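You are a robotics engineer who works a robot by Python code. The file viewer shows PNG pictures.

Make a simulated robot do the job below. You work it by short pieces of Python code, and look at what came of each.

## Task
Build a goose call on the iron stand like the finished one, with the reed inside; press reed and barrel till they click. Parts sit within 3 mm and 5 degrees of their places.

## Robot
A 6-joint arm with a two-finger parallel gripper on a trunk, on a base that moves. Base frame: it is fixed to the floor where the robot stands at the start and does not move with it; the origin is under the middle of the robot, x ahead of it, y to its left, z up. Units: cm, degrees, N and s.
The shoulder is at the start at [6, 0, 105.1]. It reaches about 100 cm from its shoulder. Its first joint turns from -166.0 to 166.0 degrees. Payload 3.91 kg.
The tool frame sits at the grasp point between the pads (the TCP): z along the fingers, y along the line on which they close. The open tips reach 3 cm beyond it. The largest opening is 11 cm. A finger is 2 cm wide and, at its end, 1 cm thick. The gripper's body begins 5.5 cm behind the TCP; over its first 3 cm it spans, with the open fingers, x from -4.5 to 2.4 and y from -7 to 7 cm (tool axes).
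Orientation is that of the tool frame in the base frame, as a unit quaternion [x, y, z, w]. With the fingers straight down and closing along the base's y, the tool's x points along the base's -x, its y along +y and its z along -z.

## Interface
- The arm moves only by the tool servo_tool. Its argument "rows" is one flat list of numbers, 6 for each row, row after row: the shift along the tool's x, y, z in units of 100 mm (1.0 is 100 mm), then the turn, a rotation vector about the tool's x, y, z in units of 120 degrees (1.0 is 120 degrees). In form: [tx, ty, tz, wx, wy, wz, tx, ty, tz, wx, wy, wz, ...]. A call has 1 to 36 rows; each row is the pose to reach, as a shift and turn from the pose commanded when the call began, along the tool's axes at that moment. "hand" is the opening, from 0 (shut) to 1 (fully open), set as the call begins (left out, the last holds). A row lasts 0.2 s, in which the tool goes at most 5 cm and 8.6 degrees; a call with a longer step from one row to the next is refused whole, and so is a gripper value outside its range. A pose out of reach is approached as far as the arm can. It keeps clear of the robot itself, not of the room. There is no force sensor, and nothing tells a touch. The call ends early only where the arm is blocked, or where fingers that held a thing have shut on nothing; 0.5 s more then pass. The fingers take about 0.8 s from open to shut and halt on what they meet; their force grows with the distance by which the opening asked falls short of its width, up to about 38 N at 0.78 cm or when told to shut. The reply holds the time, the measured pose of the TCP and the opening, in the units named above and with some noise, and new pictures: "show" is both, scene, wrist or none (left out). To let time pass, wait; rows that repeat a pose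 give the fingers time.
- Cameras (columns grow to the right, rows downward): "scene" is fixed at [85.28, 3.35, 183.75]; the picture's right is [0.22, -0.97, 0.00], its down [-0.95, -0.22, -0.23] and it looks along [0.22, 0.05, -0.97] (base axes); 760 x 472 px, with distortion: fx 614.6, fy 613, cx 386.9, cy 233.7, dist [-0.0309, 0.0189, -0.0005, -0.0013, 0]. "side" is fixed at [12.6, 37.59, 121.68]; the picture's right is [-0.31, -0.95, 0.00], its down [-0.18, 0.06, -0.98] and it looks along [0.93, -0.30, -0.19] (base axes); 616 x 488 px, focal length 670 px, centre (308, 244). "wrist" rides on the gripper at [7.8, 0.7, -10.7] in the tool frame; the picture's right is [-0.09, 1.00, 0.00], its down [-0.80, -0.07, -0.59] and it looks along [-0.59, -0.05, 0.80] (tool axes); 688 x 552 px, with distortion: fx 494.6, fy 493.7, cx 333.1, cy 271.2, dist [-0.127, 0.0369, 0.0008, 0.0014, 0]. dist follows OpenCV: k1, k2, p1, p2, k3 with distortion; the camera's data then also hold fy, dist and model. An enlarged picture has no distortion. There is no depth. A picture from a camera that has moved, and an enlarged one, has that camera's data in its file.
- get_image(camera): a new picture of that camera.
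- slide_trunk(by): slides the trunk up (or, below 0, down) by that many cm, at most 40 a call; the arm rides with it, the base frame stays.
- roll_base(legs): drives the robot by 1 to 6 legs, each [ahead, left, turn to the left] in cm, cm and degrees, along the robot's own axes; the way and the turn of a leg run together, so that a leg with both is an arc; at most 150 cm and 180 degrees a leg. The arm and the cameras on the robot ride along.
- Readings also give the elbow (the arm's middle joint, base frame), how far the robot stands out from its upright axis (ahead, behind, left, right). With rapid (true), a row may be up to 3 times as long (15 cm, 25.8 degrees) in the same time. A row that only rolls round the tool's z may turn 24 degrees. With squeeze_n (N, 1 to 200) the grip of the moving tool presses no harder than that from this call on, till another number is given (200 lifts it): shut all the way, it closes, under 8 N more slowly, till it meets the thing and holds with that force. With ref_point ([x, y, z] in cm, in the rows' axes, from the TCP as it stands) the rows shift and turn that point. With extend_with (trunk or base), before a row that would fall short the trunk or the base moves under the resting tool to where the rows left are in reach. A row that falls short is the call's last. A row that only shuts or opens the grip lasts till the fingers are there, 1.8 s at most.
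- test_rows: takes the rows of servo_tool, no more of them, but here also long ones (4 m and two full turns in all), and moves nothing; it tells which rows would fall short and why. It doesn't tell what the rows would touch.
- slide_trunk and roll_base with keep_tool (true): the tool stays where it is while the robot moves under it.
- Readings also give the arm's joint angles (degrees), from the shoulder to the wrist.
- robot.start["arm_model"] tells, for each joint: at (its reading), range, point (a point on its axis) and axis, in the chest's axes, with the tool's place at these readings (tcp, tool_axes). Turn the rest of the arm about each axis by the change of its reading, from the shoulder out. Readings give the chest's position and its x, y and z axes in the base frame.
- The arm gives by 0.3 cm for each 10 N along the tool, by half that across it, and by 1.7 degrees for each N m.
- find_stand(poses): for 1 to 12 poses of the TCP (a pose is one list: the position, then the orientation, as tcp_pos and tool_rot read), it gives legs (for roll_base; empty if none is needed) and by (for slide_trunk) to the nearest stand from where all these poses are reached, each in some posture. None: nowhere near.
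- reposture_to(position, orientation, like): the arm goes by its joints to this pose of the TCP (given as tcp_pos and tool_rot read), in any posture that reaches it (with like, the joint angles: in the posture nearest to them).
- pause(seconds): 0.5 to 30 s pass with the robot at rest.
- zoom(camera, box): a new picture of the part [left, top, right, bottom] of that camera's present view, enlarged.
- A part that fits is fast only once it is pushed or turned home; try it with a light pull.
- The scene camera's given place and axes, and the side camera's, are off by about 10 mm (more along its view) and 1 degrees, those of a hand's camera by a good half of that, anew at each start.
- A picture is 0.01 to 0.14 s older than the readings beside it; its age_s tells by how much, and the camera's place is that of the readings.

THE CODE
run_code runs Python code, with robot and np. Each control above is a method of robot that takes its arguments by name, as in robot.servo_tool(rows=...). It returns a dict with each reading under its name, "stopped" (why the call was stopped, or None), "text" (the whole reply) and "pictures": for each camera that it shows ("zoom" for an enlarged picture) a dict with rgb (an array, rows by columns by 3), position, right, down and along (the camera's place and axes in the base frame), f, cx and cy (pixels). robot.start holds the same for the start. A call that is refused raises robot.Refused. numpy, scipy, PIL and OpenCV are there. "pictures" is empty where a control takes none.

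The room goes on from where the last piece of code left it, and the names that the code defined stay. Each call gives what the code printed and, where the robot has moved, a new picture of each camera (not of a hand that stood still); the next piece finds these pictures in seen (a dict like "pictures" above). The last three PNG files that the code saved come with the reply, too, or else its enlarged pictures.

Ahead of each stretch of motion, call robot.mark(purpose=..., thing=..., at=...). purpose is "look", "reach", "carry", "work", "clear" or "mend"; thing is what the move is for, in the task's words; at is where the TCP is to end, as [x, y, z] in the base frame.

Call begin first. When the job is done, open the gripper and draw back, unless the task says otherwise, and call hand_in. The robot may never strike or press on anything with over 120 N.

Request:
begin()

```text
The code runs in /workdir/runs/start0.
time: 0.0
tcp_pos: [70.78, 31.34, 117.45]
tool_rot: [-0.055, 0.998, -0.001, 0.0]
opening: 10.99
joint angles: [-31.1, 63.3, 0.0, 4.2, 0.0, 112.5, 24.6]
elbow: [36.92, 18.87, 128.62]
trunk travel left (down, up): [-46.6, 7.4]
robot x, y, heading: [-0.19, -0.17, 0.1]
stands out: [75.6, 28.0, 42.3, 28.0]
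chest position: [0.17, 0.12, 105.18]
chest axes: [[1.0, 0.0, -0.0018], [0.0, 1.0, -0.0013], [0.0018, 0.0013, 1.0]]
at 0 s; pictures: scene, wrist, side
```

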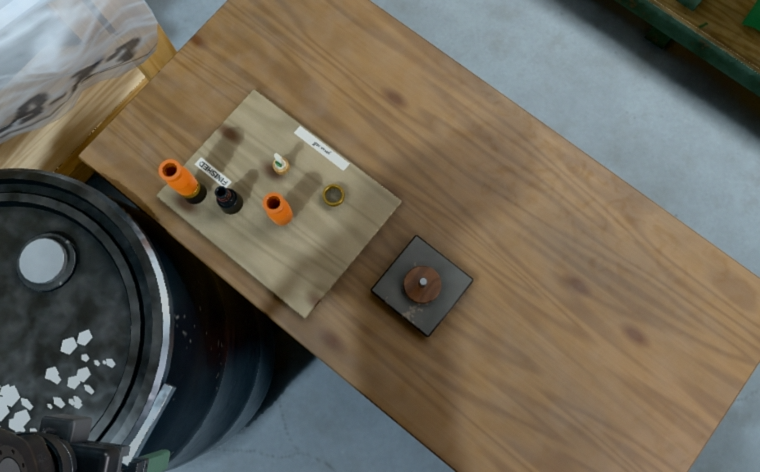

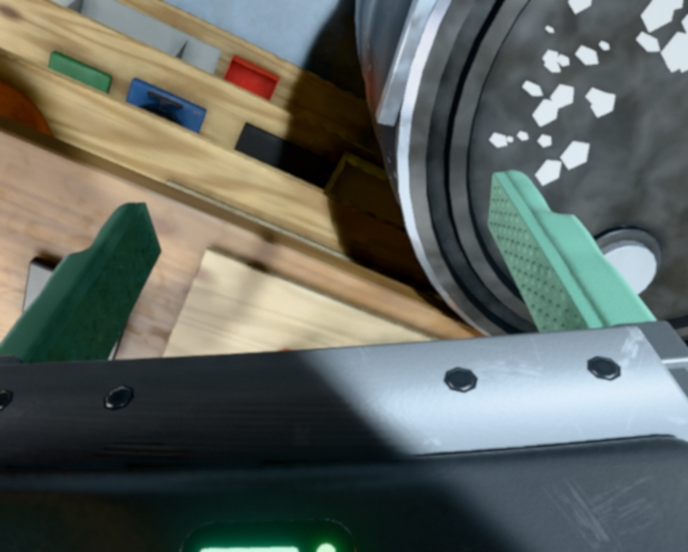

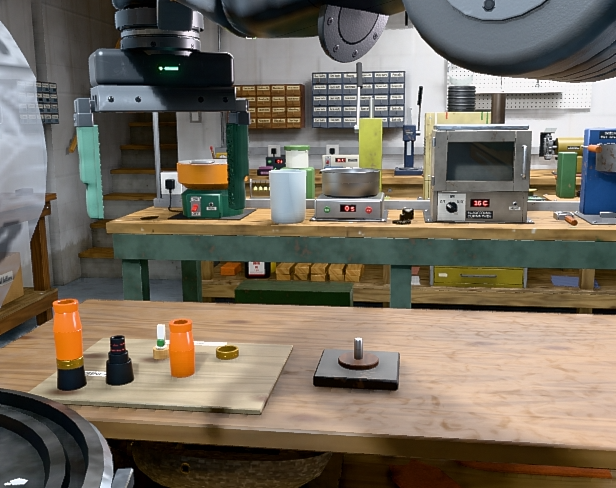

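```python
from PIL import Image
import pprint
print({k:v for k,v in robot.start.items() if k not in('pictures',)})
def Z(cam,box,name):
    r=robot.zoom(camera=cam,box=box); p=r['pictures']['zoom']; Image.fromarray(p['rgb']).save(name); 
    return p
a=Z('side',[40,280,260,410],'a.png')
print({k:v for k,v in a.items() if k!='rgb'}, a['rgb'].shape)
b=Z('scene',[145,110,365,250],'b.png')
c=Z('side',[300,320,420,410],'c.png')
```

```text
{'stopped': None, 'text': 'time: 0.0\ntcp_pos: [70.78, 31.34, 117.45]\ntool_rot: [-0.055, 0.998, -0.001, 0.0]\nopening: 10.99\njoint angles: [-31.1, 63.3, 0.0, 4.2, 0.0, 112.5, 24.6]\nelbow: [36.92, 18.87, 128.62]\ntrunk travel left (down, up): [-46.6, 7.4]\nrobot x, y, heading: [-0.19, -0.17, 0.1]\nstands out: [75.6, 28.0, 42.3, 28.0]\nchest position: [0.17, 0.12, 105.18]\nchest axes: [[1.0, 0.0, -0.0018], [0.0, 1.0, -0.0013], [0.0018, 0.0013, 1.0]]', 'time': 0.0, 'tcp_pos': [70.78, 31.34, 117.45], 'tool_rot': [-0.055, 0.998, -0.001, 0.0], 'opening': 10.99, 'joint angles': [-31.1, 63.3, 0.0, 4.2, 0.0, 112.5, 24.6], 'elbow': [36.92, 18.87, 128.62], 'trunk travel left (down, up)': [-46.6, 7.4], 'robot x, y, heading': [-0.19, -0.17, 0.1], 'stands out': [75.6, 28.0, 42.3, 28.0], 'chest position': [0.17, 0.12, 105.18], 'chest axes': [[1.0, 0.0, -0.0018], [0.0, 1.0, -0.0013], [0.0018, 0.0013, 1.0]], 'arm_model': {'at': [-31.07, 63.26, 0.0, 4.19, -0.01, 112.5, 24.64], 'range': [[-164.0, 164.0], [-84.0, 118.0], [0.0, 0.0], [2.0, 152.0], [-164.0, 164.0], [-115.0, 115.0], [-172.0, 172.0]], 'point': [[5.84, -0.11, -17.98], [5.81, -0.14, 0.02], [15.67, 5.8, 5.85], [36.73, 18.49, 23.91], [47.49, 24.97, 23.74], [70.2, 31.05, 33.18], [70.21, 31.06, 26.18]], 'axis': [[0.0018, 0.0013, -1.0], [-0.5161, 0.8565, 0.0002], [0.0, 0.0, 0.0], [-0.5161, 0.8565, 0.0002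], [0.7904, 0.4761, 0.3855], [-0.516, 0.8566, -0.0001], [0.0026, 0.0015, -1.0]], 'slides': [False, False, False, False, False, False, False], 'tcp': [70.25, 31.08, 12.68], 'tool_axes': [[-0.9937, -0.1119, -0.0028], [-0.1119, 0.9937, 0.0012], [0.0026, 0.0015, -1.0]]}}
{'position': array([ 12.6 ,  37.59, 121.68]), 'right': array([-0.3087, -0.9512,  0.    ]), 'down': array([-0.1792,  0.0582, -0.9821]), 'along': array([ 0.9341, -0.3032, -0.1884]), 'f': 1877.1, 'cx': 750.4, 'cy': -38.8, 'age_s': 0.047} (488, 616, 3)
at 0 s; pictures: a.png, b.png, c.png
```

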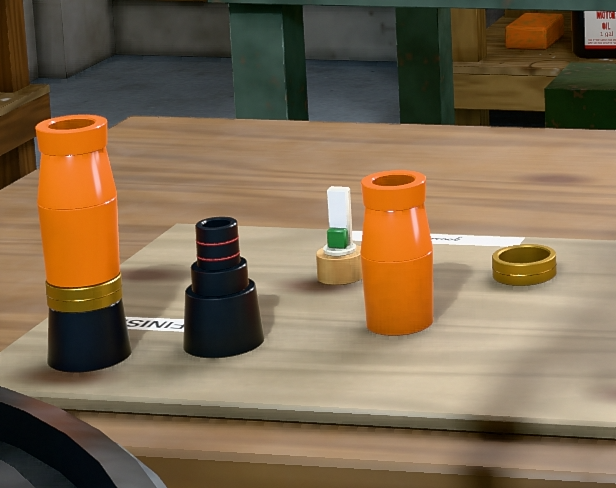

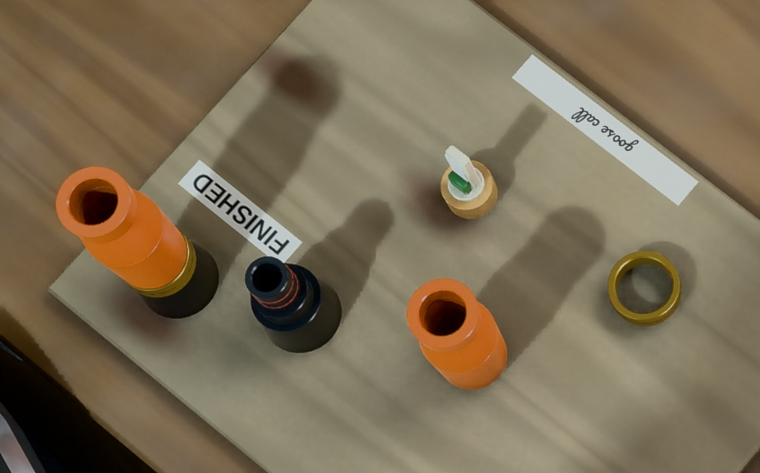

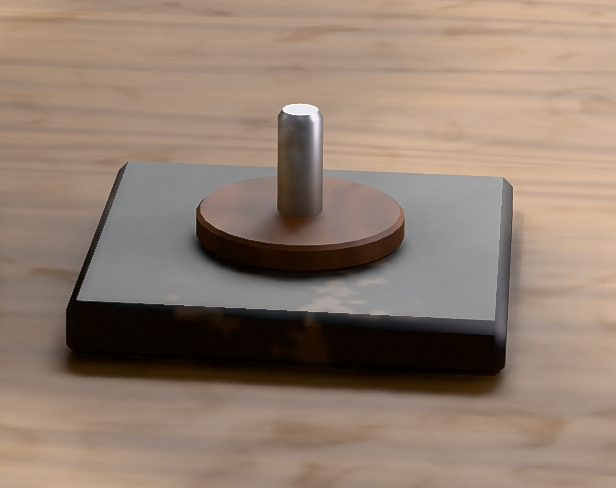

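```python
z1=Z('side',[130,315,200,370],'a.png')
z2=Z('scene',[255,140,305,185],'b.png')
z3=Z('side',[85,325,165,390],'c.png')
for z in (z1,z2,z3): print({k:v for k,v in z.items() if k!='rgb'}, z['rgb'].shape)
```

```text
{'position': array([ 12.6 ,  37.59, 121.68]), 'right': array([-0.3087, -0.9512,  0.    ]), 'down': array([-0.1792,  0.0582, -0.9821]), 'along': array([ 0.9341, -0.3032, -0.1884]), 'f': 5899.4, 'cx': 1566.4, 'cy': -622.8, 'age_s': 0.047} (488, 616, 3)
{'position': array([ 85.28,   3.35, 183.75]), 'right': array([ 0.2235, -0.9747,  0.    ]), 'down': array([-0.9494, -0.2178, -0.2261]), 'along': array([ 0.2204,  0.0505, -0.9741]), 'f': 6422.8, 'cx': 1497.7, 'cy': 982.9, 'age_s': 0.049} (473, 760, 3)
{'position': array([ 12.6 ,  37.59, 121.68]), 'right': array([-0.3087, -0.9512,  0.    ]), 'down': array([-0.1792,  0.0582, -0.9821]), 'along': array([ 0.9341, -0.3032, -0.1884]), 'f': 5033.0, 'cx': 1681.9, 'cy': -608.1, 'age_s': 0.047} (488, 616, 3)
at 0 s; pictures: a.png, b.png, c.png
```

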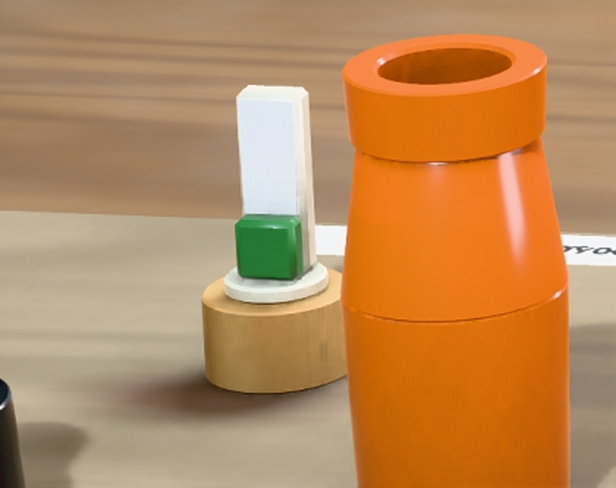

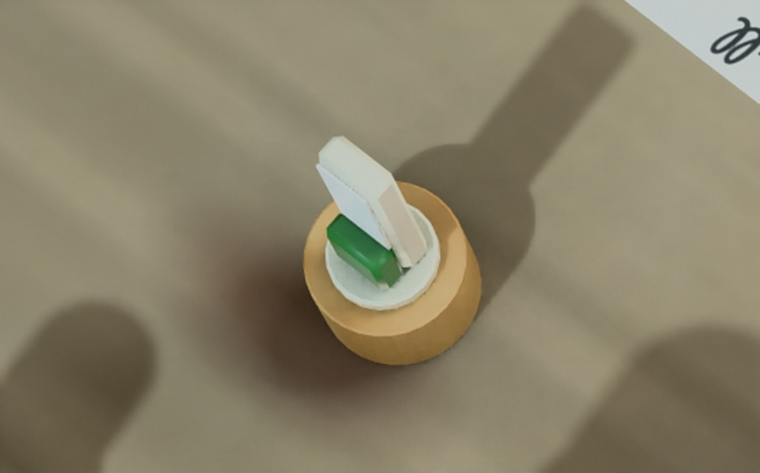

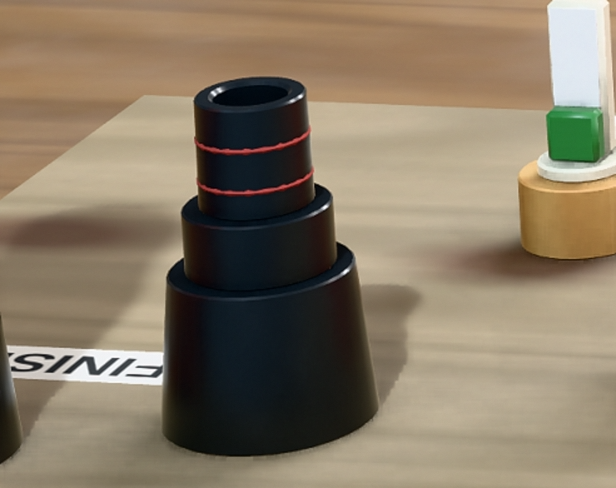

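```python
import pickle, cv2
from scipy.spatial.transform import Rotation as Rot
P={}
P['reed_side']=z1;P['reed_scene']=z2;P['ins_side']=z3
P['ins_scene']=Z('scene',[190,175,270,225],'a.png')
P['bar_scene']=Z('scene',[240,183,320,233],'b.png')
P['band_scene']=Z('scene',[295,170,375,220],'c.png')
```

```text
at 0 s; pictures: a.png, b.png, c.png
```

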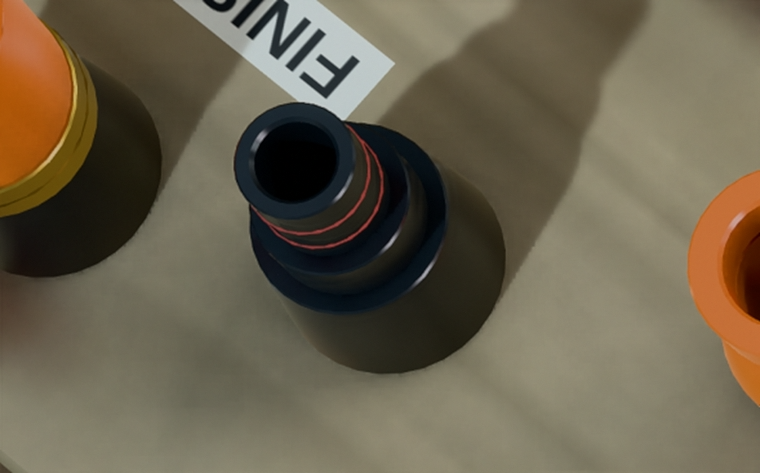

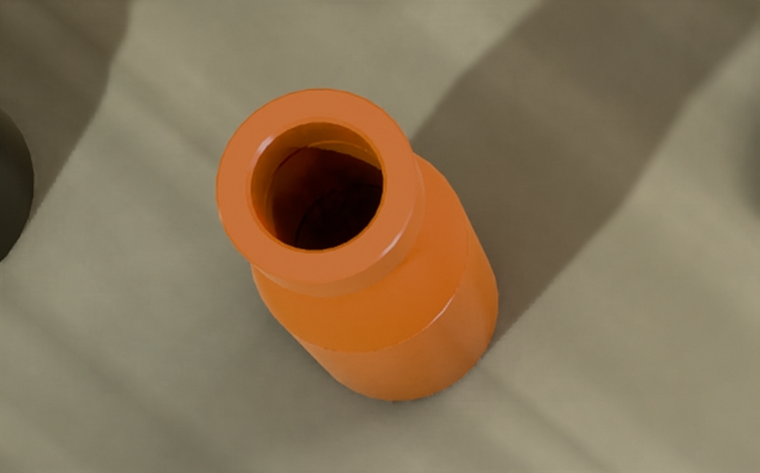

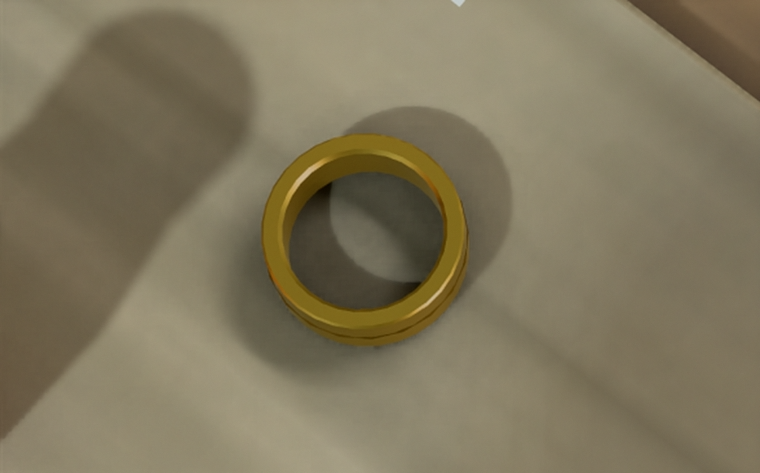

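```python
P['stand_scene']=Z('scene',[362,245,482,320],'a.png')
P['fin_side']=Z('side',[10,292,135,397],'b.png')
P['band_side']=Z('side',[160,310,250,382],'c.png')
P['stand_side']=c
```

```text
at 0 s; pictures: a.png, b.png, c.png
```

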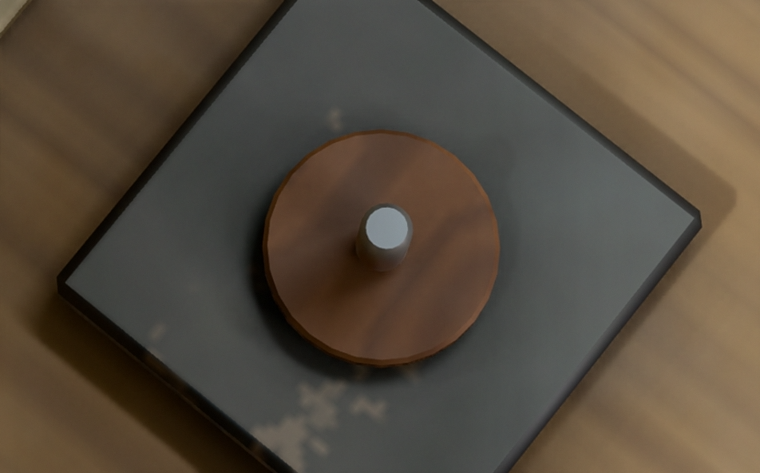

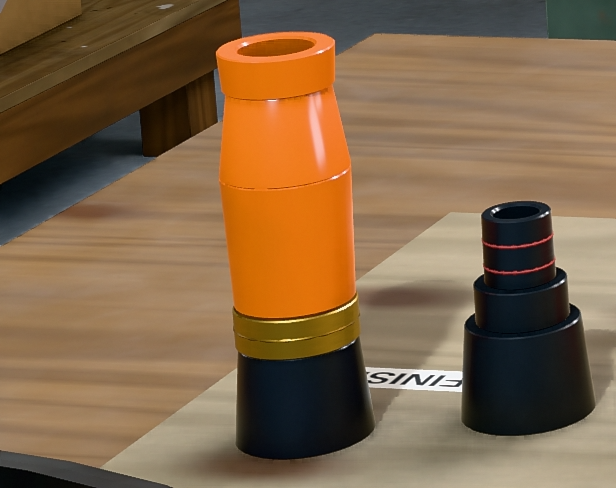

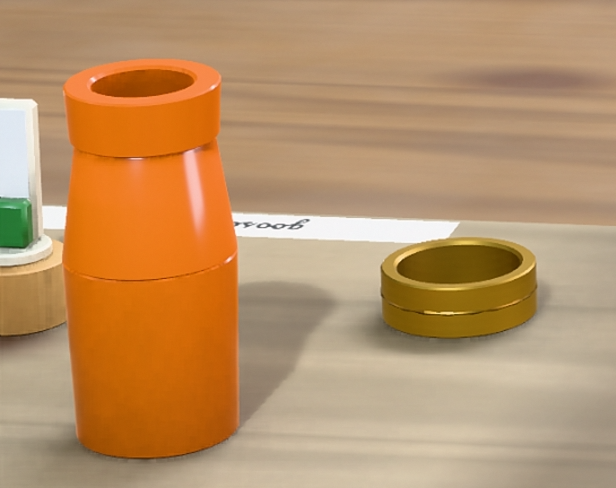

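```python
P['all_scene']=b;P['all_side']=a
def ray(p,u,v):
    d=np.array(p['along'])+np.array(p['right'])*(u-p['cx'])/p['f']+np.array(p['down'])*(v-p['cy'])/p.get('fy',p['f'])
    return np.array(p['position'],float),d/np.linalg.norm(d)
def tri(rs):
    A=np.zeros((3,3));B=np.zeros(3)
    for o,d in rs:
        M=np.eye(3)-np.outer(d,d);A+=M;B+=M@o
    x=np.linalg.solve(A,B)
    return x,[round(float(np.linalg.norm(np.cross(x-o,d))),2) for o,d in rs]
def proj(p,X):
    d=np.asarray(X)-np.array(p['position']);z=d@np.array(p['along'])
    return np.stack([p['cx']+p['f']*(d@np.array(p['right']))/z,p['cy']+p.get('fy',p['f'])*(d@np.array(p['down']))/z],-1)
def onz(p,u,v,z):
    o,d=ray(p,u,v);return o+d*(z-o[2])/d[2]
obs={'pin':[('stand_scene',386.5,227),('stand_side',300,109.5)],
'ins':[('ins_scene',295,161),('ins_side',250,93)],
'bar':[('bar_scene',317,186),('band_side',142,82)],
'band':[('band_scene',365,233),('band_side',459,264)],
'fin':[('all_scene',95,203),('fin_side',275,47)],
'reedtop':[('reed_scene',357,166),('reed_side',273,90)],
'flange':[('reed_scene',383,252),('reed_side',276,276)],
'disc':[('stand_scene',381,247),('stand_side',300,212)],
}
np.set_printoptions(precision=2,suppress=True,linewidth=150)
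for k,o in obs.items():
    print(k,*tri([ray(P[n],u,v) for n,u,v in o]))
print(seen.keys(), {k:v for k,v in seen['wrist'].items() if k!='rgb'})
P['grip_side0']=Z('side',[50,40,290,230],'a.png')
P['grip_scene0']=Z('scene',[0,360,180,472],'b.png')
P['w0']=Z('wrist',[0,0,688,552],'c.png')
print({k:v for k,v in P['w0'].items() if k!='rgb'})
```

```text
pin [100.57   1.12  89.16] [0.05, 0.05]
ins [107.05  35.24  90.86] [0.03, 0.03]
bar [106.87  26.35  92.3 ] [0.03, 0.03]
band [112.03  18.63  85.6 ] [0.03, 0.03]
fin [107.33  41.76  96.5 ] [0.07, 0.07]
reedtop [115.34  28.41  89.49] [0.0, 0.0]
flange [115.1   28.51  86.12] [0.0, 0.0]
disc [100.54   1.08  86.05] [0.06, 0.06]
dict_keys(['scene', 'wrist', 'side']) {'position': array([ 62.83,  31.32, 128.1 ]), 'right': array([-0.02,  1.  , -0.  ]), 'down': array([0.8 , 0.02, 0.59]), 'along': array([ 0.59,  0.01, -0.8 ]), 'f': 494.6, 'cx': 333.1, 'cy': 271.2, 'fy': 493.7, 'dist': array([-0.13,  0.04,  0.  ,  0.  ,  0.  ]), 'model': 'radial', 'age_s': 0.03}
{'position': array([ 62.83,  31.32, 128.1 ]), 'right': array([-0.02,  1.  , -0.  ]), 'down': array([0.8 , 0.02, 0.59]), 'along': array([ 0.59,  0.01, -0.8 ]), 'f': 447.0, 'cx': 333.8, 'cy': 269.5, 'age_s': 0.03}
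at 0 s; pictures: a.png, b.png, c.png
```

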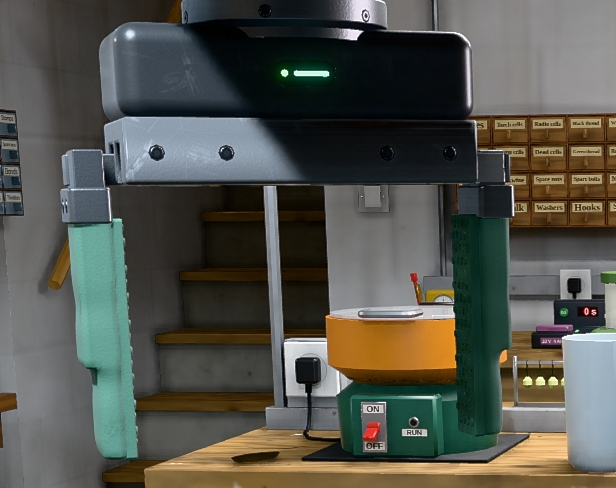

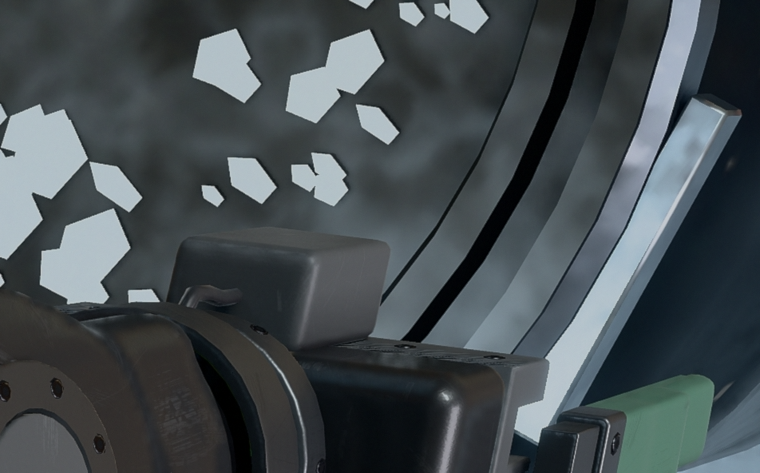

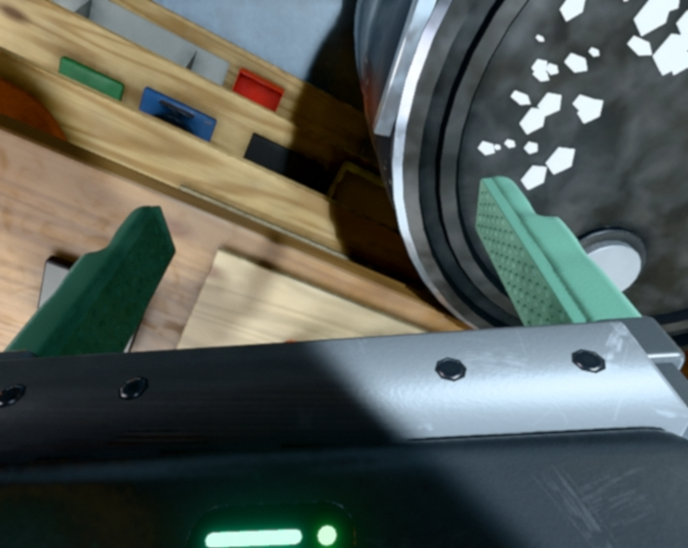

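```python
S0=dict(seen)
def undist(p,u,v):
    if 'dist' not in p: return u,v
    K=np.array([[p['f'],0,p['cx']],[0,p['fy'],p['cy']],[0,0,1]])
    q=cv2.undistortPointsIter(np.array([[[u,v]]],float),K,np.array(p['dist'],float),None,K,(3,50,1e-9))[0,0]
    return q[0],q[1]
def rayd(p,u,v): return ray(p,*undist(p,u,v))
sc=S0['scene'];sd=S0['side'];wr=S0['wrist']
print('board corner',tri([rayd(sc,305,317),rayd(sd,262,409)]), tri([rayd(sc,305,317),rayd(sd,262,409),rayd(wr,207,249)]))
print('board corner2',tri([rayd(sc,401,201),rayd(sd,293,345)]))
for uv in [(80,157),(315,357),(455,470),(228,0),(370,0),(759,275),(700,470)]:
    print(uv,onz(sc,*undist(sc,*uv),83.6))
print('drum cap',tri([rayd(sc,42,260),rayd(wr,625,262)]))
for uv in [(172,310),(150,235),(100,187),(20,170),(160,400),(130,455),(175,388)]:
    print(uv,onz(sc,*undist(sc,*uv),88))
for i in range(3):
    r=robot.get_image(camera='side'); print(r['text'])
q=[0,1,0,0]
print(robot.find_stand(poses=[[100.6,1.1,88]+q,[100.6,1.1,110]+q,[107,35.2,88]+q,[115.3,28.4,88]+q,[115.3,28.4,102]+q,[112,18.6,87]+q]))
```

```text
board corner (array([91.35, 18.26, 84.5 ]), [0.01, 0.01]) (array([91.67, 18.34, 84.61]), [0.34, 0.26, 0.55])
board corner2 (array([113.77,   7.41,  84.46]), [0.05, 0.05])
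(80, 157) [109.38  63.39  83.6 ]
(315, 357) [85.57 15.21 83.6 ]
(455, 470) [ 73.71 -10.11  83.6 ]
(228, 0) [144.63  47.    83.6 ]
(370, 0) [150.44  21.46  83.6 ]
(759, 275) [114.88 -53.46  83.6 ]
(700, 470) [ 82.01 -47.3   83.6 ]
drum cap (array([90.34, 61.46, 88.03]), [0.52, 0.52])
(172, 310) [87.52 38.22 88.  ]
(150, 235) [98.24 45.27 88.  ]
(100, 187) [104.11  55.79  88.  ]
(20, 170) [103.95  69.72  88.  ]
(160, 400) [74.06 35.93 88.  ]
(130, 455) [65.44 37.9  88.  ]
(175, 388) [76.27 34.24 88.  ]
taken
taken
taken
{'stopped': None, 'text': 'legs: [[45.0, 15.0, 0.0]]\nby: 0.0', 'legs': [[45.0, 15.0, 0.0]], 'by': 0.0, 'pictures': {}}
at 0 s; pictures: scene, wrist, side
```

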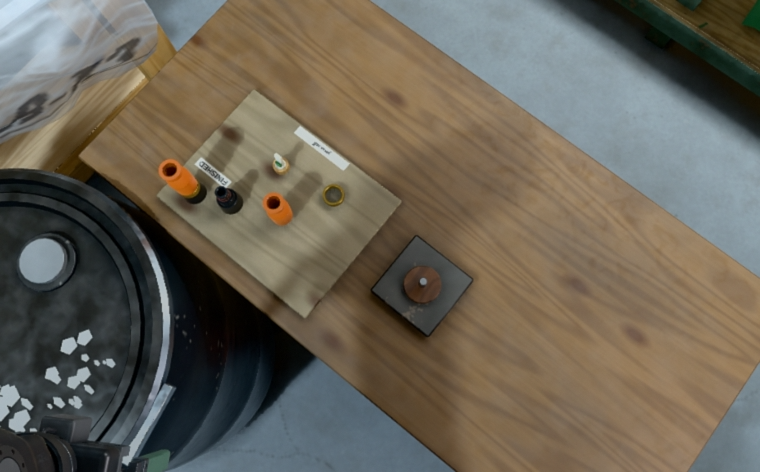

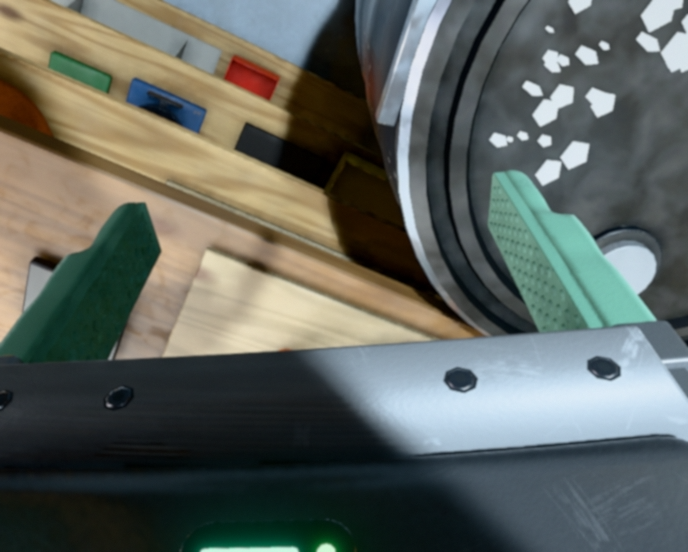

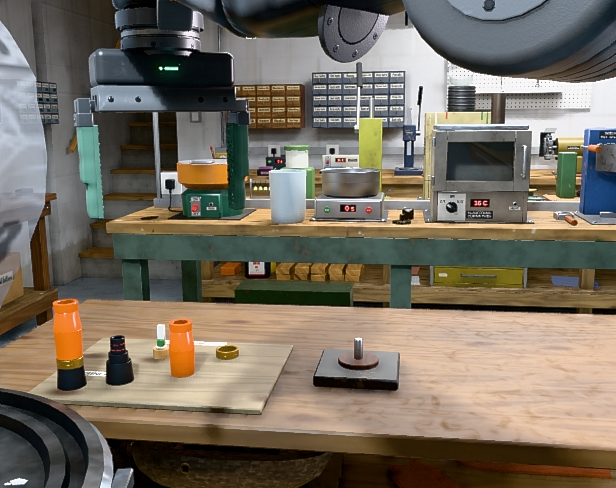

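```python
_=Z('scene',[0,0,260,190],'a.png')
_=Z('side',[0,0,300,400],'b.png')
P['fin_scene']=Z('scene',[143,155,223,207],'c.png')
```

```text
at 0 s; pictures: a.png, b.png, c.png
```

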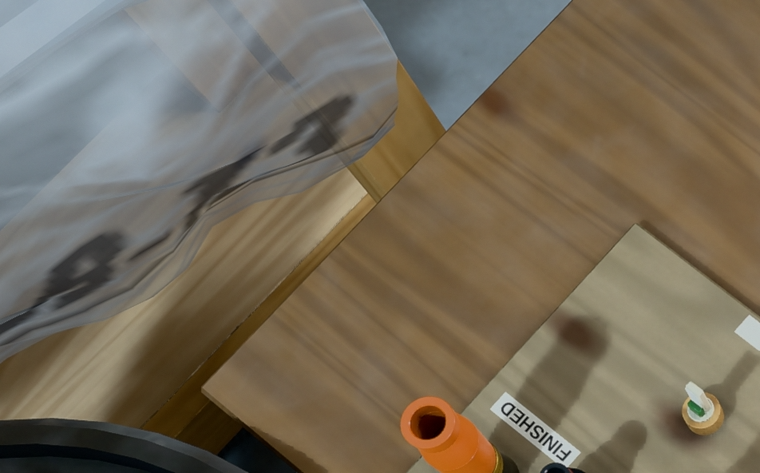

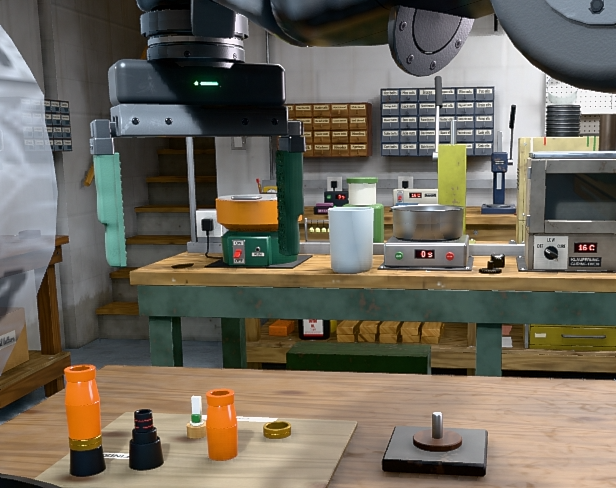

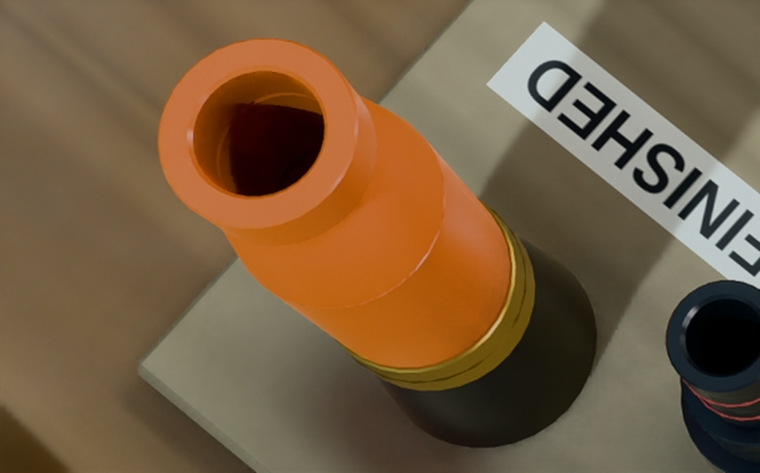

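```python
np.set_printoptions(precision=3,suppress=True,linewidth=150)
for i in range(4):
    r=robot.get_image(camera='wrist'); p=r['pictures']['wrist']; print(p['position'],p['along'],p['right'],[k for k in r])
print(p['dist'])
from scipy.optimize import least_squares
AM=robot.start['arm_model']
def fk(qd):
    R=np.eye(3);t=np.zeros(3)
    for i in range(7):
        ax=np.array(AM['axis'][i]);
        if not ax.any(): continue
        pt=np.array(AM['point'][i]);Ri=Rot.from_rotvec(ax/np.linalg.norm(ax)*np.radians(qd[i]-AM['at'][i])).as_matrix()
        t=t+R@(pt-Ri@pt);R=R@Ri
    return R@np.array(AM['tcp'])+t,R@np.array(AM['tool_axes']).T
def Rdown(yaw): return Rot.from_euler('z',yaw,degrees=True).as_matrix()@np.diag([-1,1,-1.])
def ik(pos,R,base):
    Rb=Rot.from_euler('z',base[2],degrees=True).as_matrix()
    pl=Rb.T@(np.array(pos)-[base[0],base[1],105.1]);Rl=Rb.T@R
    def f(q):
        p_,R_=fk([q[0],q[1],0,*q[2:]]);return np.r_[p_-pl,30*Rot.from_matrix(R_@Rl.T).as_rotvec()]
    s=least_squares(f,[-20,45,50,0,85,25]);return s.x.round(0),round(s.cost,3)
for pos in [(100.6,1.1,92),(100.6,1.1,108),(107,35.2,92),(107,35.2,105),(115.3,28.4,89),(115.3,28.4,102),(112,18.6,87.6)]:
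    print(pos,ik(pos,Rdown(-26),(41,5,-10)))
P['g0_side_L']=Z('side',[55,150,158,232],'a.png')
P['g0_side_R']=Z('side',[185,150,288,232],'b.png')
P['g0_side_B']=Z('side',[70,40,255,140],'c.png')
```

```text
[ 62.83  31.32 128.1 ] [ 0.593  0.013 -0.805] [-0.024  1.    -0.001] ['stopped', 'text', 'taken', 'pictures']
[ 62.83  31.32 128.1 ] [ 0.593  0.013 -0.805] [-0.024  1.    -0.001] ['stopped', 'text', 'taken', 'pictures']
[ 62.83  31.32 128.1 ] [ 0.593  0.013 -0.805] [-0.024  1.    -0.001] ['stopped', 'text', 'taken', 'pictures']
[ 62.83  31.32 128.1 ] [ 0.593  0.013 -0.805] [-0.024  1.    -0.001] ['stopped', 'text', 'taken', 'pictures']
[-0.127  0.037  0.001  0.001  0.   ]
(100.6, 1.1, 92) (array([-14.,  47.,  80.,  -0.,  53.,  30.]), np.float64(0.0))
(100.6, 1.1, 108) (array([-14.,  35.,  71.,  -0.,  74.,  30.]), np.float64(0.0))
(107, 35.2, 92) (array([-43.,  62.,  48.,   0.,  70.,  59.]), np.float64(0.0))
(107, 35.2, 105) (array([-43.,  55.,  41.,   0.,  84.,  59.]), np.float64(0.0))
(115.3, 28.4, 89) (array([-35.,  71.,  34.,   0.,  75.,  51.]), np.float64(0.0))
(115.3, 28.4, 102) (array([-35.,  65.,  27.,   0.,  89.,  51.]), np.float64(0.0))
(112, 18.6, 87.6) (array([-28.,  64.,  52.,  -0.,  64.,  44.]), np.float64(0.0))
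at 0 s; pictures: a.png, b.png, c.png
```

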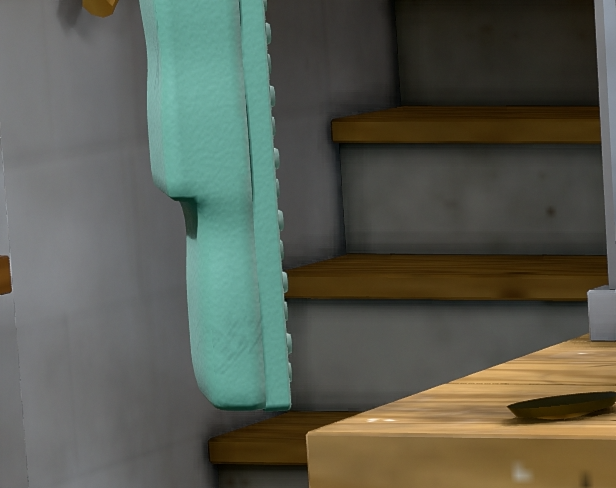

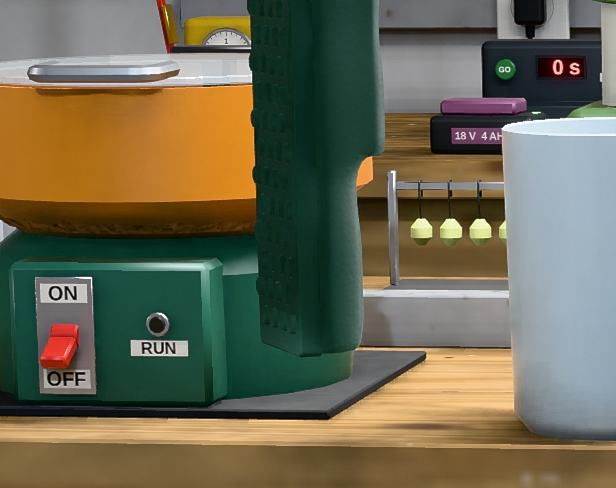

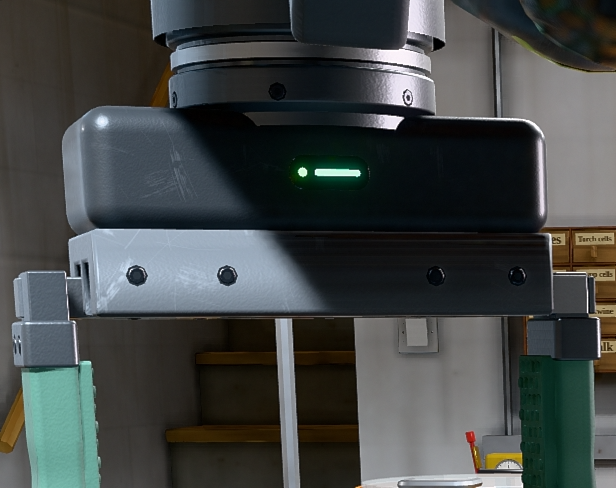

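```python
def pose(r): return np.array(r['tcp_pos'],float),Rot.from_quat(r['tool_rot']).as_matrix()
t0,R0=pose(robot.start)
for x in (1,-1):
    print(proj(P['g0_side_L'],t0+R0@[x,5.5,3]),proj(P['g0_side_R'],t0+R0@[x,-5.5,3]),proj(P['w0'],t0+R0@[x,5.5,3]),proj(P['w0'],t0+R0@[x,-5.5,3]))
robot.mark(purpose='reach',thing='black insert of the goose call',at=[116,23.5,117.5])
r1=robot.roll_base(legs=[[40.5,8.6,-10]])
print(r1['text'])
```

```text
[290.952 333.85 ] [287.7   291.638] [491.437 182.548] [167.429 207.858]
[271.321 316.694] [246.788 276.982] [484.59  233.727] [183.929 255.524]
time: 2.9
tcp_pos: [116.03, 23.25, 117.33]
tool_rot: [0.033, 0.999, -0.001, 0.0]
opening: 10.99
joint angles: [-31.1, 63.3, 0.0, 4.1, 0.0, 112.6, 24.6]
elbow: [80.78, 16.52, 128.75]
trunk travel left (down, up): [-46.6, 7.4]
robot x, y, heading: [41.32, 5.25, -10.4]
stands out: [75.6, 28.0, 42.3, 28.0]
chest position: [41.14, 5.02, 105.02]
chest axes: [[0.9841, -0.1777, -0.002], [0.1777, 0.9841, -0.0013], [0.0022, 0.001, 1.0]]
at 3 s; pictures: scene, wrist, side
```

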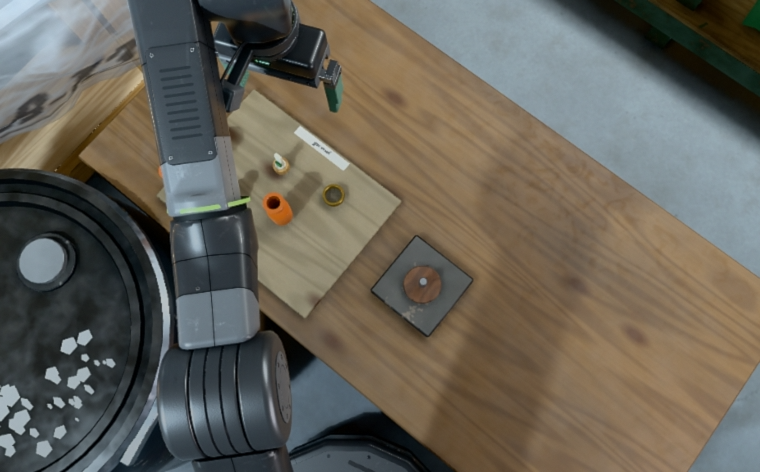

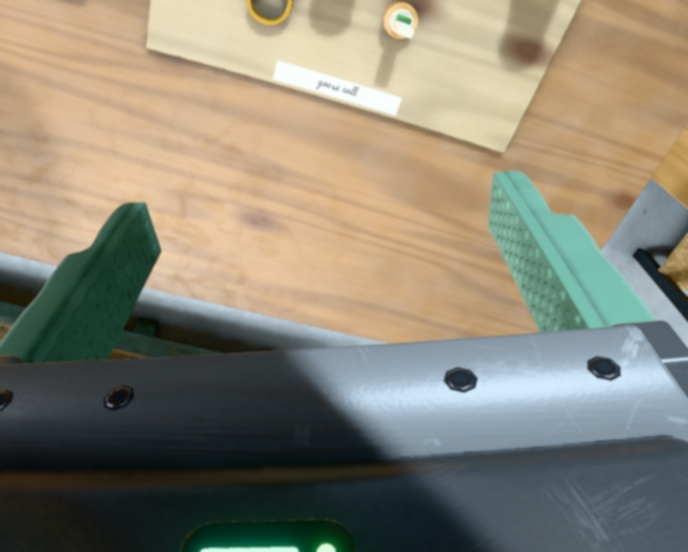

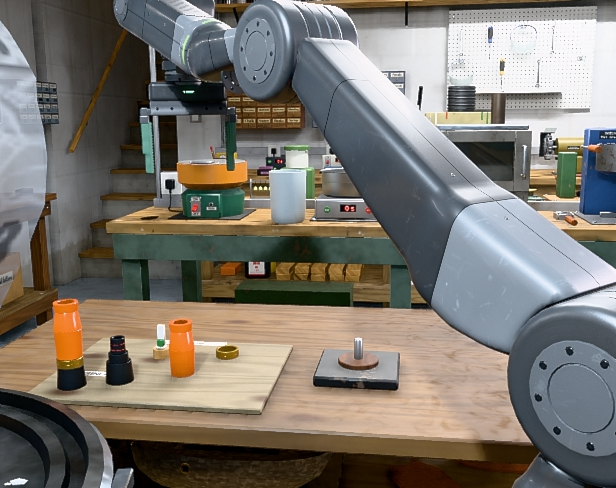

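```python
cur=r1
def ZZ(key,cam,box,name=None):
    r=robot.zoom(camera=cam,box=[float(x) for x in box]); p=dict(r['pictures']['zoom']);p['cam']=cam;p['tool']=pose(cur);P[key]=p
    if name: Image.fromarray(p['rgb']).save(name)
    return p
for k,p in P.items():
    p['cam']='wrist' if k=='w0' else ('side' if 'side' in k else 'scene'); p['tool']=(t0,R0)
ZZ('g1_side','side',[128,76,250,180],'a.png')
ZZ('g1_scene','scene',[230,30,370,120],'b.png')
ZZ('w1','wrist',[250,0,530,200],'c.png');
```

```text
at 3 s; pictures: a.png, b.png, c.png
```

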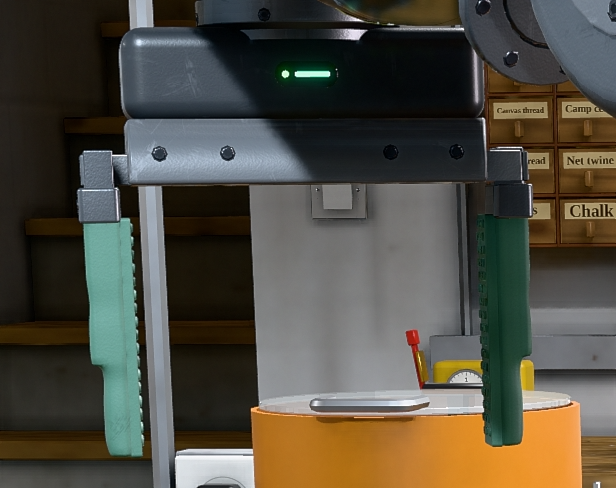

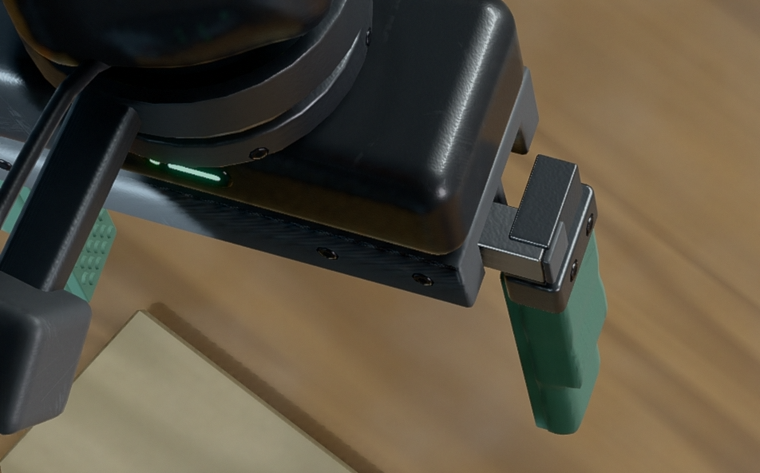

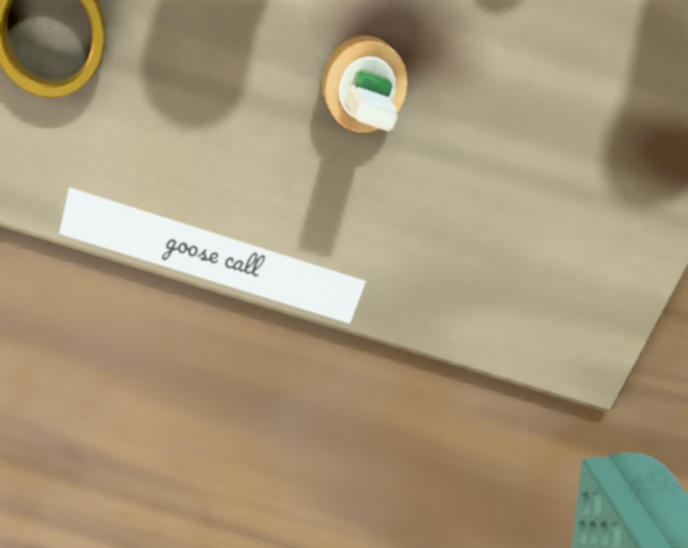

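```python
ZZ('lab_scene','scene',[280,120,420,210],'a.png')
ZZ('w1full','wrist',[0,0,688,552],'b.png')
ZZ('lab_side','side',[180,330,305,425],'c.png');
```

```text
at 3 s; pictures: a.png, b.png, c.png
```

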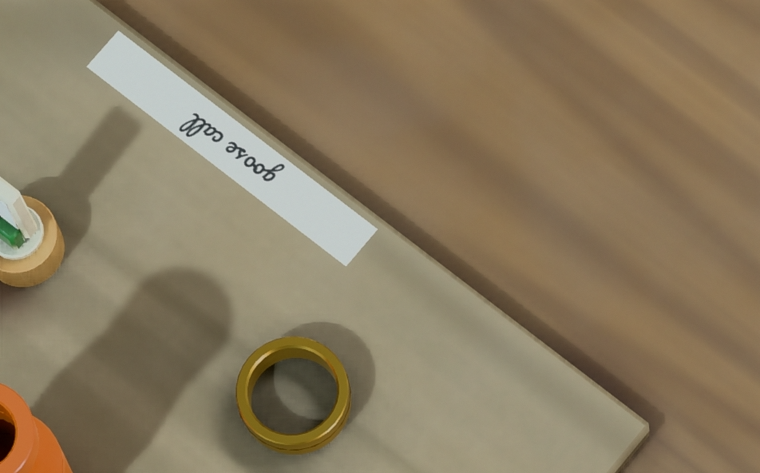

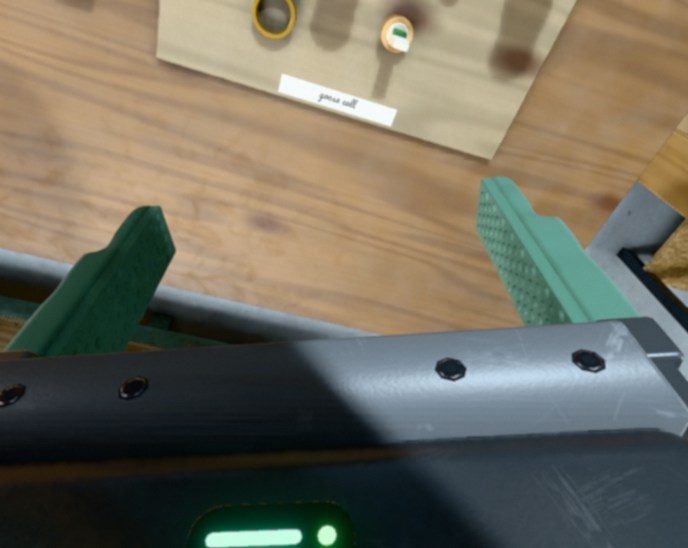

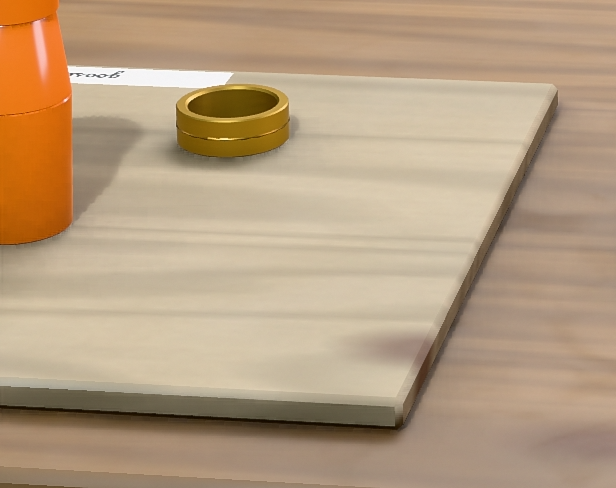

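```python
OB=[]
for k,o in obs.items():
    for n,u,v in o: OB.append((n,k,u,v,2.0 if k not in('reedtop','disc') else 4))
def add(n,s=1.5,**kw):
    for k,(u,v) in kw.items(): OB.append((n,k,u,v,s))
add('g0_side_B',s1=(136.5,274.5),s2=(228,274.5),s3=(436,275),s4=(517.5,275),led=(302.5,172.5))
add('g1_side',s1=(159.5,153),s2=(227.5,153),s3=(391,152),s4=(456.5,151.5),led=(285.5,74))
add('g1_scene',s3=(327.5,253.5),s4=(422.5,279.5),bFL=(141,310))
add('w1full',1,s1=(589,360.5),s2=(451,369),s3=(133,387.5),s4=(10,394.5),led=(326.5,535.5),bFR=(157,58),band=(273.5,16))
add('w1full',1.5,tLp=(481,179),tRp=(160,207),tLm=(477,225),tRm=(175,251))
add('g0_side_L',3,tLp=(290,410));add('g0_side_R',3,tRp=(302,356),tRm=(262,343));add('g1_side',2,tLp=(143,455),tRm=(485,443))
add('lab_scene',L1=(118.5,31),L2=(86.5,67),L3=(346,266),L4=(378,229.5),bFR=(649,426))
add('w1',L3=(69,187.5),L4=(59,234),L2=(366,281.5),L1=(350.5,323),bFL=(610,408),flange=(367.5,88))
add('lab_side',2,L4=(234,72.5),bFR=(556,87))
CAL={c:np.zeros(6) for c in('scene','side','wrist')}
def cor(p,cal=None):
    c=(cal or CAL)[p['cam']];M=np.array([p['right'],p['down'],p['along']]).T
    M2=M@Rot.from_rotvec(np.radians(c[3:])).as_matrix()
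    q=dict(p);q['position']=np.array(p['position'])+M@c[:3];q['right'],q['down'],q['along']=M2.T
    return q
def toolpts(g):
    sx,sz,y1,y2,lx,ly,lz,w,e=g
    return dict(s1=[sx,y1,sz],s2=[sx,y2,sz],s3=[sx,-y2,sz],s4=[sx,-y1,sz],led=[lx,ly,lz],tLp=[w,5.5+e,3],tRp=[w,-5.5-e,3],tLm=[-w,5.5+e,3],tRm=[-w,-5.5-e,3])
G=np.array([1.8,-6.5,4.6,2.5,2.4,.7,-9,.95,.05]);W={}
SAMEZ=[('L1','L2'),('L1','L3'),('L1','L4'),('bFL','bFR')]
def BA(verbose=True):
    global G,W,CAL
    tp=toolpts(G);names=sorted({o[1] for o in OB if o[1] not in tp})
    x0=[CAL['scene'],CAL['side'],CAL['wrist'],G]
    for k in names: x0.append(W[k] if k in W else tri([ray(cor(P[o[0]]),o[2],o[3]) for o in OB if o[1]==k])[0])
    x0=np.concatenate(x0)
    def un(x): return dict(scene=x[:6],side=x[6:12],wrist=x[12:18]),x[18:27],{k:x[27+3*i:30+3*i] for i,k in enumerate(names)}
    def f(x):
        cal,g,w=un(x);tp=toolpts(g);res=[];C={n:cor(P[n],cal) for n in {o[0] for o in OB}}
        for n,k,u,v,s in OB:
            X=P[n]['tool'][0]+P[n]['tool'][1]@tp[k] if k in tp else w[k]
            res+=list((proj(C[n],X)-[u,v])/s)
        res+=list(x[:6]/[1,1,1.5,1,1,1])+list(x[6:12]/[1,1,1.5,1,1,1])+list(x[12:18]/.6)+[(g[7]-.95)/.1,(g[8]-.05)/.07]
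        res+=[(w[a][2]-w[b][2])/.03 for a,b in SAMEZ]
        return np.array(res)
    s=least_squares(f,x0,loss='soft_l1');CAL,G,W=un(s.x)
    sd_=un(np.sqrt(np.diag(np.linalg.inv(s.jac.T@s.jac))))
    if verbose:
        for c in CAL: print(c,CAL[c],sd_[0][c])
        print(G)
        for k in W: print(k,W[k],sd_[2][k])
        rr=s.fun[:2*len(OB)].reshape(-1,2)
        print('rms',np.sqrt((rr**2).mean()),[(o[0],o[1],(r*o[4]).round(1)) for o,r in zip(OB,rr) if np.abs(r).max()>1.5])
BA()
```

```text
scene [ 0.19  -0.388  0.015  0.007 -0.55   0.063] [0.248 0.578 0.38  0.404 0.178 0.174]
side [ 0.199 -0.84   0.557  0.113 -0.42   0.358] [0.123 0.052 0.437 0.033 0.042 0.097]
wrist [ 0.62   0.247 -0.149  0.648 -0.273  0.123] [0.028 0.114 0.117 0.413 0.143 0.131]
[ 2.319 -6.398  4.563  2.506  2.399  0.64  -8.759  0.918  0.067]
L1 [122.834  28.008  85.866] [0.263 0.086 0.151]
L2 [121.405  28.697  85.866] [0.256 0.086 0.154]
L3 [116.633  18.808  85.867] [0.228 0.078 0.153]
L4 [118.07   18.102  85.864] [0.233 0.078 0.149]
bFL [127.802  37.661  85.673] [0.309 0.131 0.157]
bFR [113.657   8.175  85.673] [0.217 0.106 0.154]
band [111.915  19.268  86.974] [0.203 0.07  0.134]
bar [106.812  26.826  93.616] [0.148 0.058 0.096]
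disc [100.548   1.887  87.302] [0.203 0.146 0.183]
fin [107.276  42.086  97.857] [0.178 0.107 0.101]
flange [114.917  29.044  87.558] [0.213 0.067 0.127]
ins [106.993  35.643  92.233] [0.171 0.077 0.103]
pin [100.586   1.899  90.37 ] [0.164 0.125 0.127]
reedtop [115.169  28.909  90.887] [0.2   0.075 0.129]
rms 0.34117445376133176 [('w1full', 'band', array([-0.4, -1.6]))]
at 3 s; pictures: none, as the robot has not moved
```

```python
TH=np.linspace(0,2*np.pi,361)
def circ(c,r,R=np.eye(3)): return np.array(c)+r*(np.outer(np.cos(TH),R[:,0])+np.outer(np.sin(TH),R[:,1]))
def dseg(q,pt):
    a=q[:-1];b=q[1:]-a;t=np.clip(((pt-a)*b).sum(1)/(b*b).sum(1),0,1);return np.linalg.norm(a+b*t[:,None]-pt,axis=1).min()
def fitzr(n,xy,pts,z0,r0):
    p=cor(P[n]);f=lambda x:[dseg(proj(p,circ([xy[0],xy[1],x[0]],x[1])),np.array(pt)) for pt in pts]
    return least_squares(f,[z0,r0]).x.round(2)
I=W['ins']
print('ins top',fitzr('ins_side',I,[(194,99),(306,90),(250,112),(250,76)],92.2,1.1))
print('ins bore',fitzr('ins_side',I,[(209,97),(291,91),(250,107),(250,82)],92.2,.8))
print('step top',fitzr('ins_side',I,[(181,212),(333,199),(258,232)],90,1.45))
print('bell top',fitzr('ins_side',I,[(166,276),(356,259),(260,299)],88.7,1.85))
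print('bell bot',fitzr('ins_side',I,[(162,425),(379,405),(265,456)],85.8,2.1))
B=W['bar']
print('bar top',fitzr('band_side',B,[(63,88),(221,76),(142,105),(142,59)],93.6,1.65))
print('bar lip',fitzr('band_side',B,[(68,138),(220,130),(142,157)],92.5,1.6))
print('bar mid',fitzr('band_side',B,[(64,260),(238,248),(150,280)],89.8,1.85))
print('bar bot',fitzr('band_side',B,[(77,435),(239,423),(155,458)],85.8,1.75))
D=W['band']
print('band top',fitzr('band_side',D,[(381,267),(537,261),(459,290),(459,238)],87,1.8))
print('band in',fitzr('band_side',D,[(396,267),(523,261),(459,284),(459,245)],87,1.45))
print('band bot',fitzr('band_side',D,[(382,314),(537,308),(459,338)],85.8,1.8))
F=W['flange']
print('fl top',fitzr('reed_side',F,[(223,280),(329,273),(276,293)],87.5,1))
print('fl bot',fitzr('reed_side',F,[(224,288),(329,281),(276,303)],87.3,1))
print('hold top',fitzr('reed_side',F,[(202,296),(276,315),(340,303)],87.3,1.4))
print('hold bot',fitzr('reed_side',F,[(205,372),(276,392),(345,378)],85.8,1.4))
S=W['pin']
print('pin top',fitzr('stand_side',S,[(282,109.5),(318,109.5),(300,115),(300,104)],90.3,.5))
print('pin bot',fitzr('stand_side',S,[(277,210),(322,211),(300,218)],87.3,.65))
print('disc top',fitzr('stand_side',S,[(199,207),(402,210),(300,245)],87.3,3))
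def prof(name,top):
    return [(np.array(top)-[0,0,d],r) for d,r in PR[name]]
def overlay(n,circles,name,pts=(),gain=1):
    p=cor(P[n]);im=(255*(p['rgb']/255.)**(1/gain)).astype(np.uint8).copy()
    for c in circles:
        q=proj(p,circ(*c))[::8]
        for u,v in q:
            if abs(u)<5000 and abs(v)<5000: cv2.circle(im,(int(round(u*16)),int(round(v*16))),12,(0,255,255),-1,cv2.LINE_AA,4)
    for X in pts:
        u,v=proj(p,X);cv2.drawMarker(im,(int(round(u)),int(round(v))),(255,0,255),cv2.MARKER_CROSS,10)
    Image.fromarray(im).save(name)
```

```text
ins top [92.22  1.01]
ins bore [92.21  0.74]
step top [90.    1.38]
bell top [88.82  1.72]
bell bot [85.85  1.98]
bar top [93.63  1.65]
bar lip [92.48  1.59]
bar mid [89.87  1.83]
bar bot [85.89  1.71]
band top [86.99  1.78]
band in [86.98  1.44]
band bot [85.86  1.77]
fl top [87.55  0.92]
fl bot [87.37  0.91]
hold top [87.25  1.3 ]
hold bot [85.85  1.31]
pin top [90.37  0.51]
pin bot [87.35  0.65]
disc top [87.41  2.91]
at 3 s; pictures: none, as the robot has not moved
```

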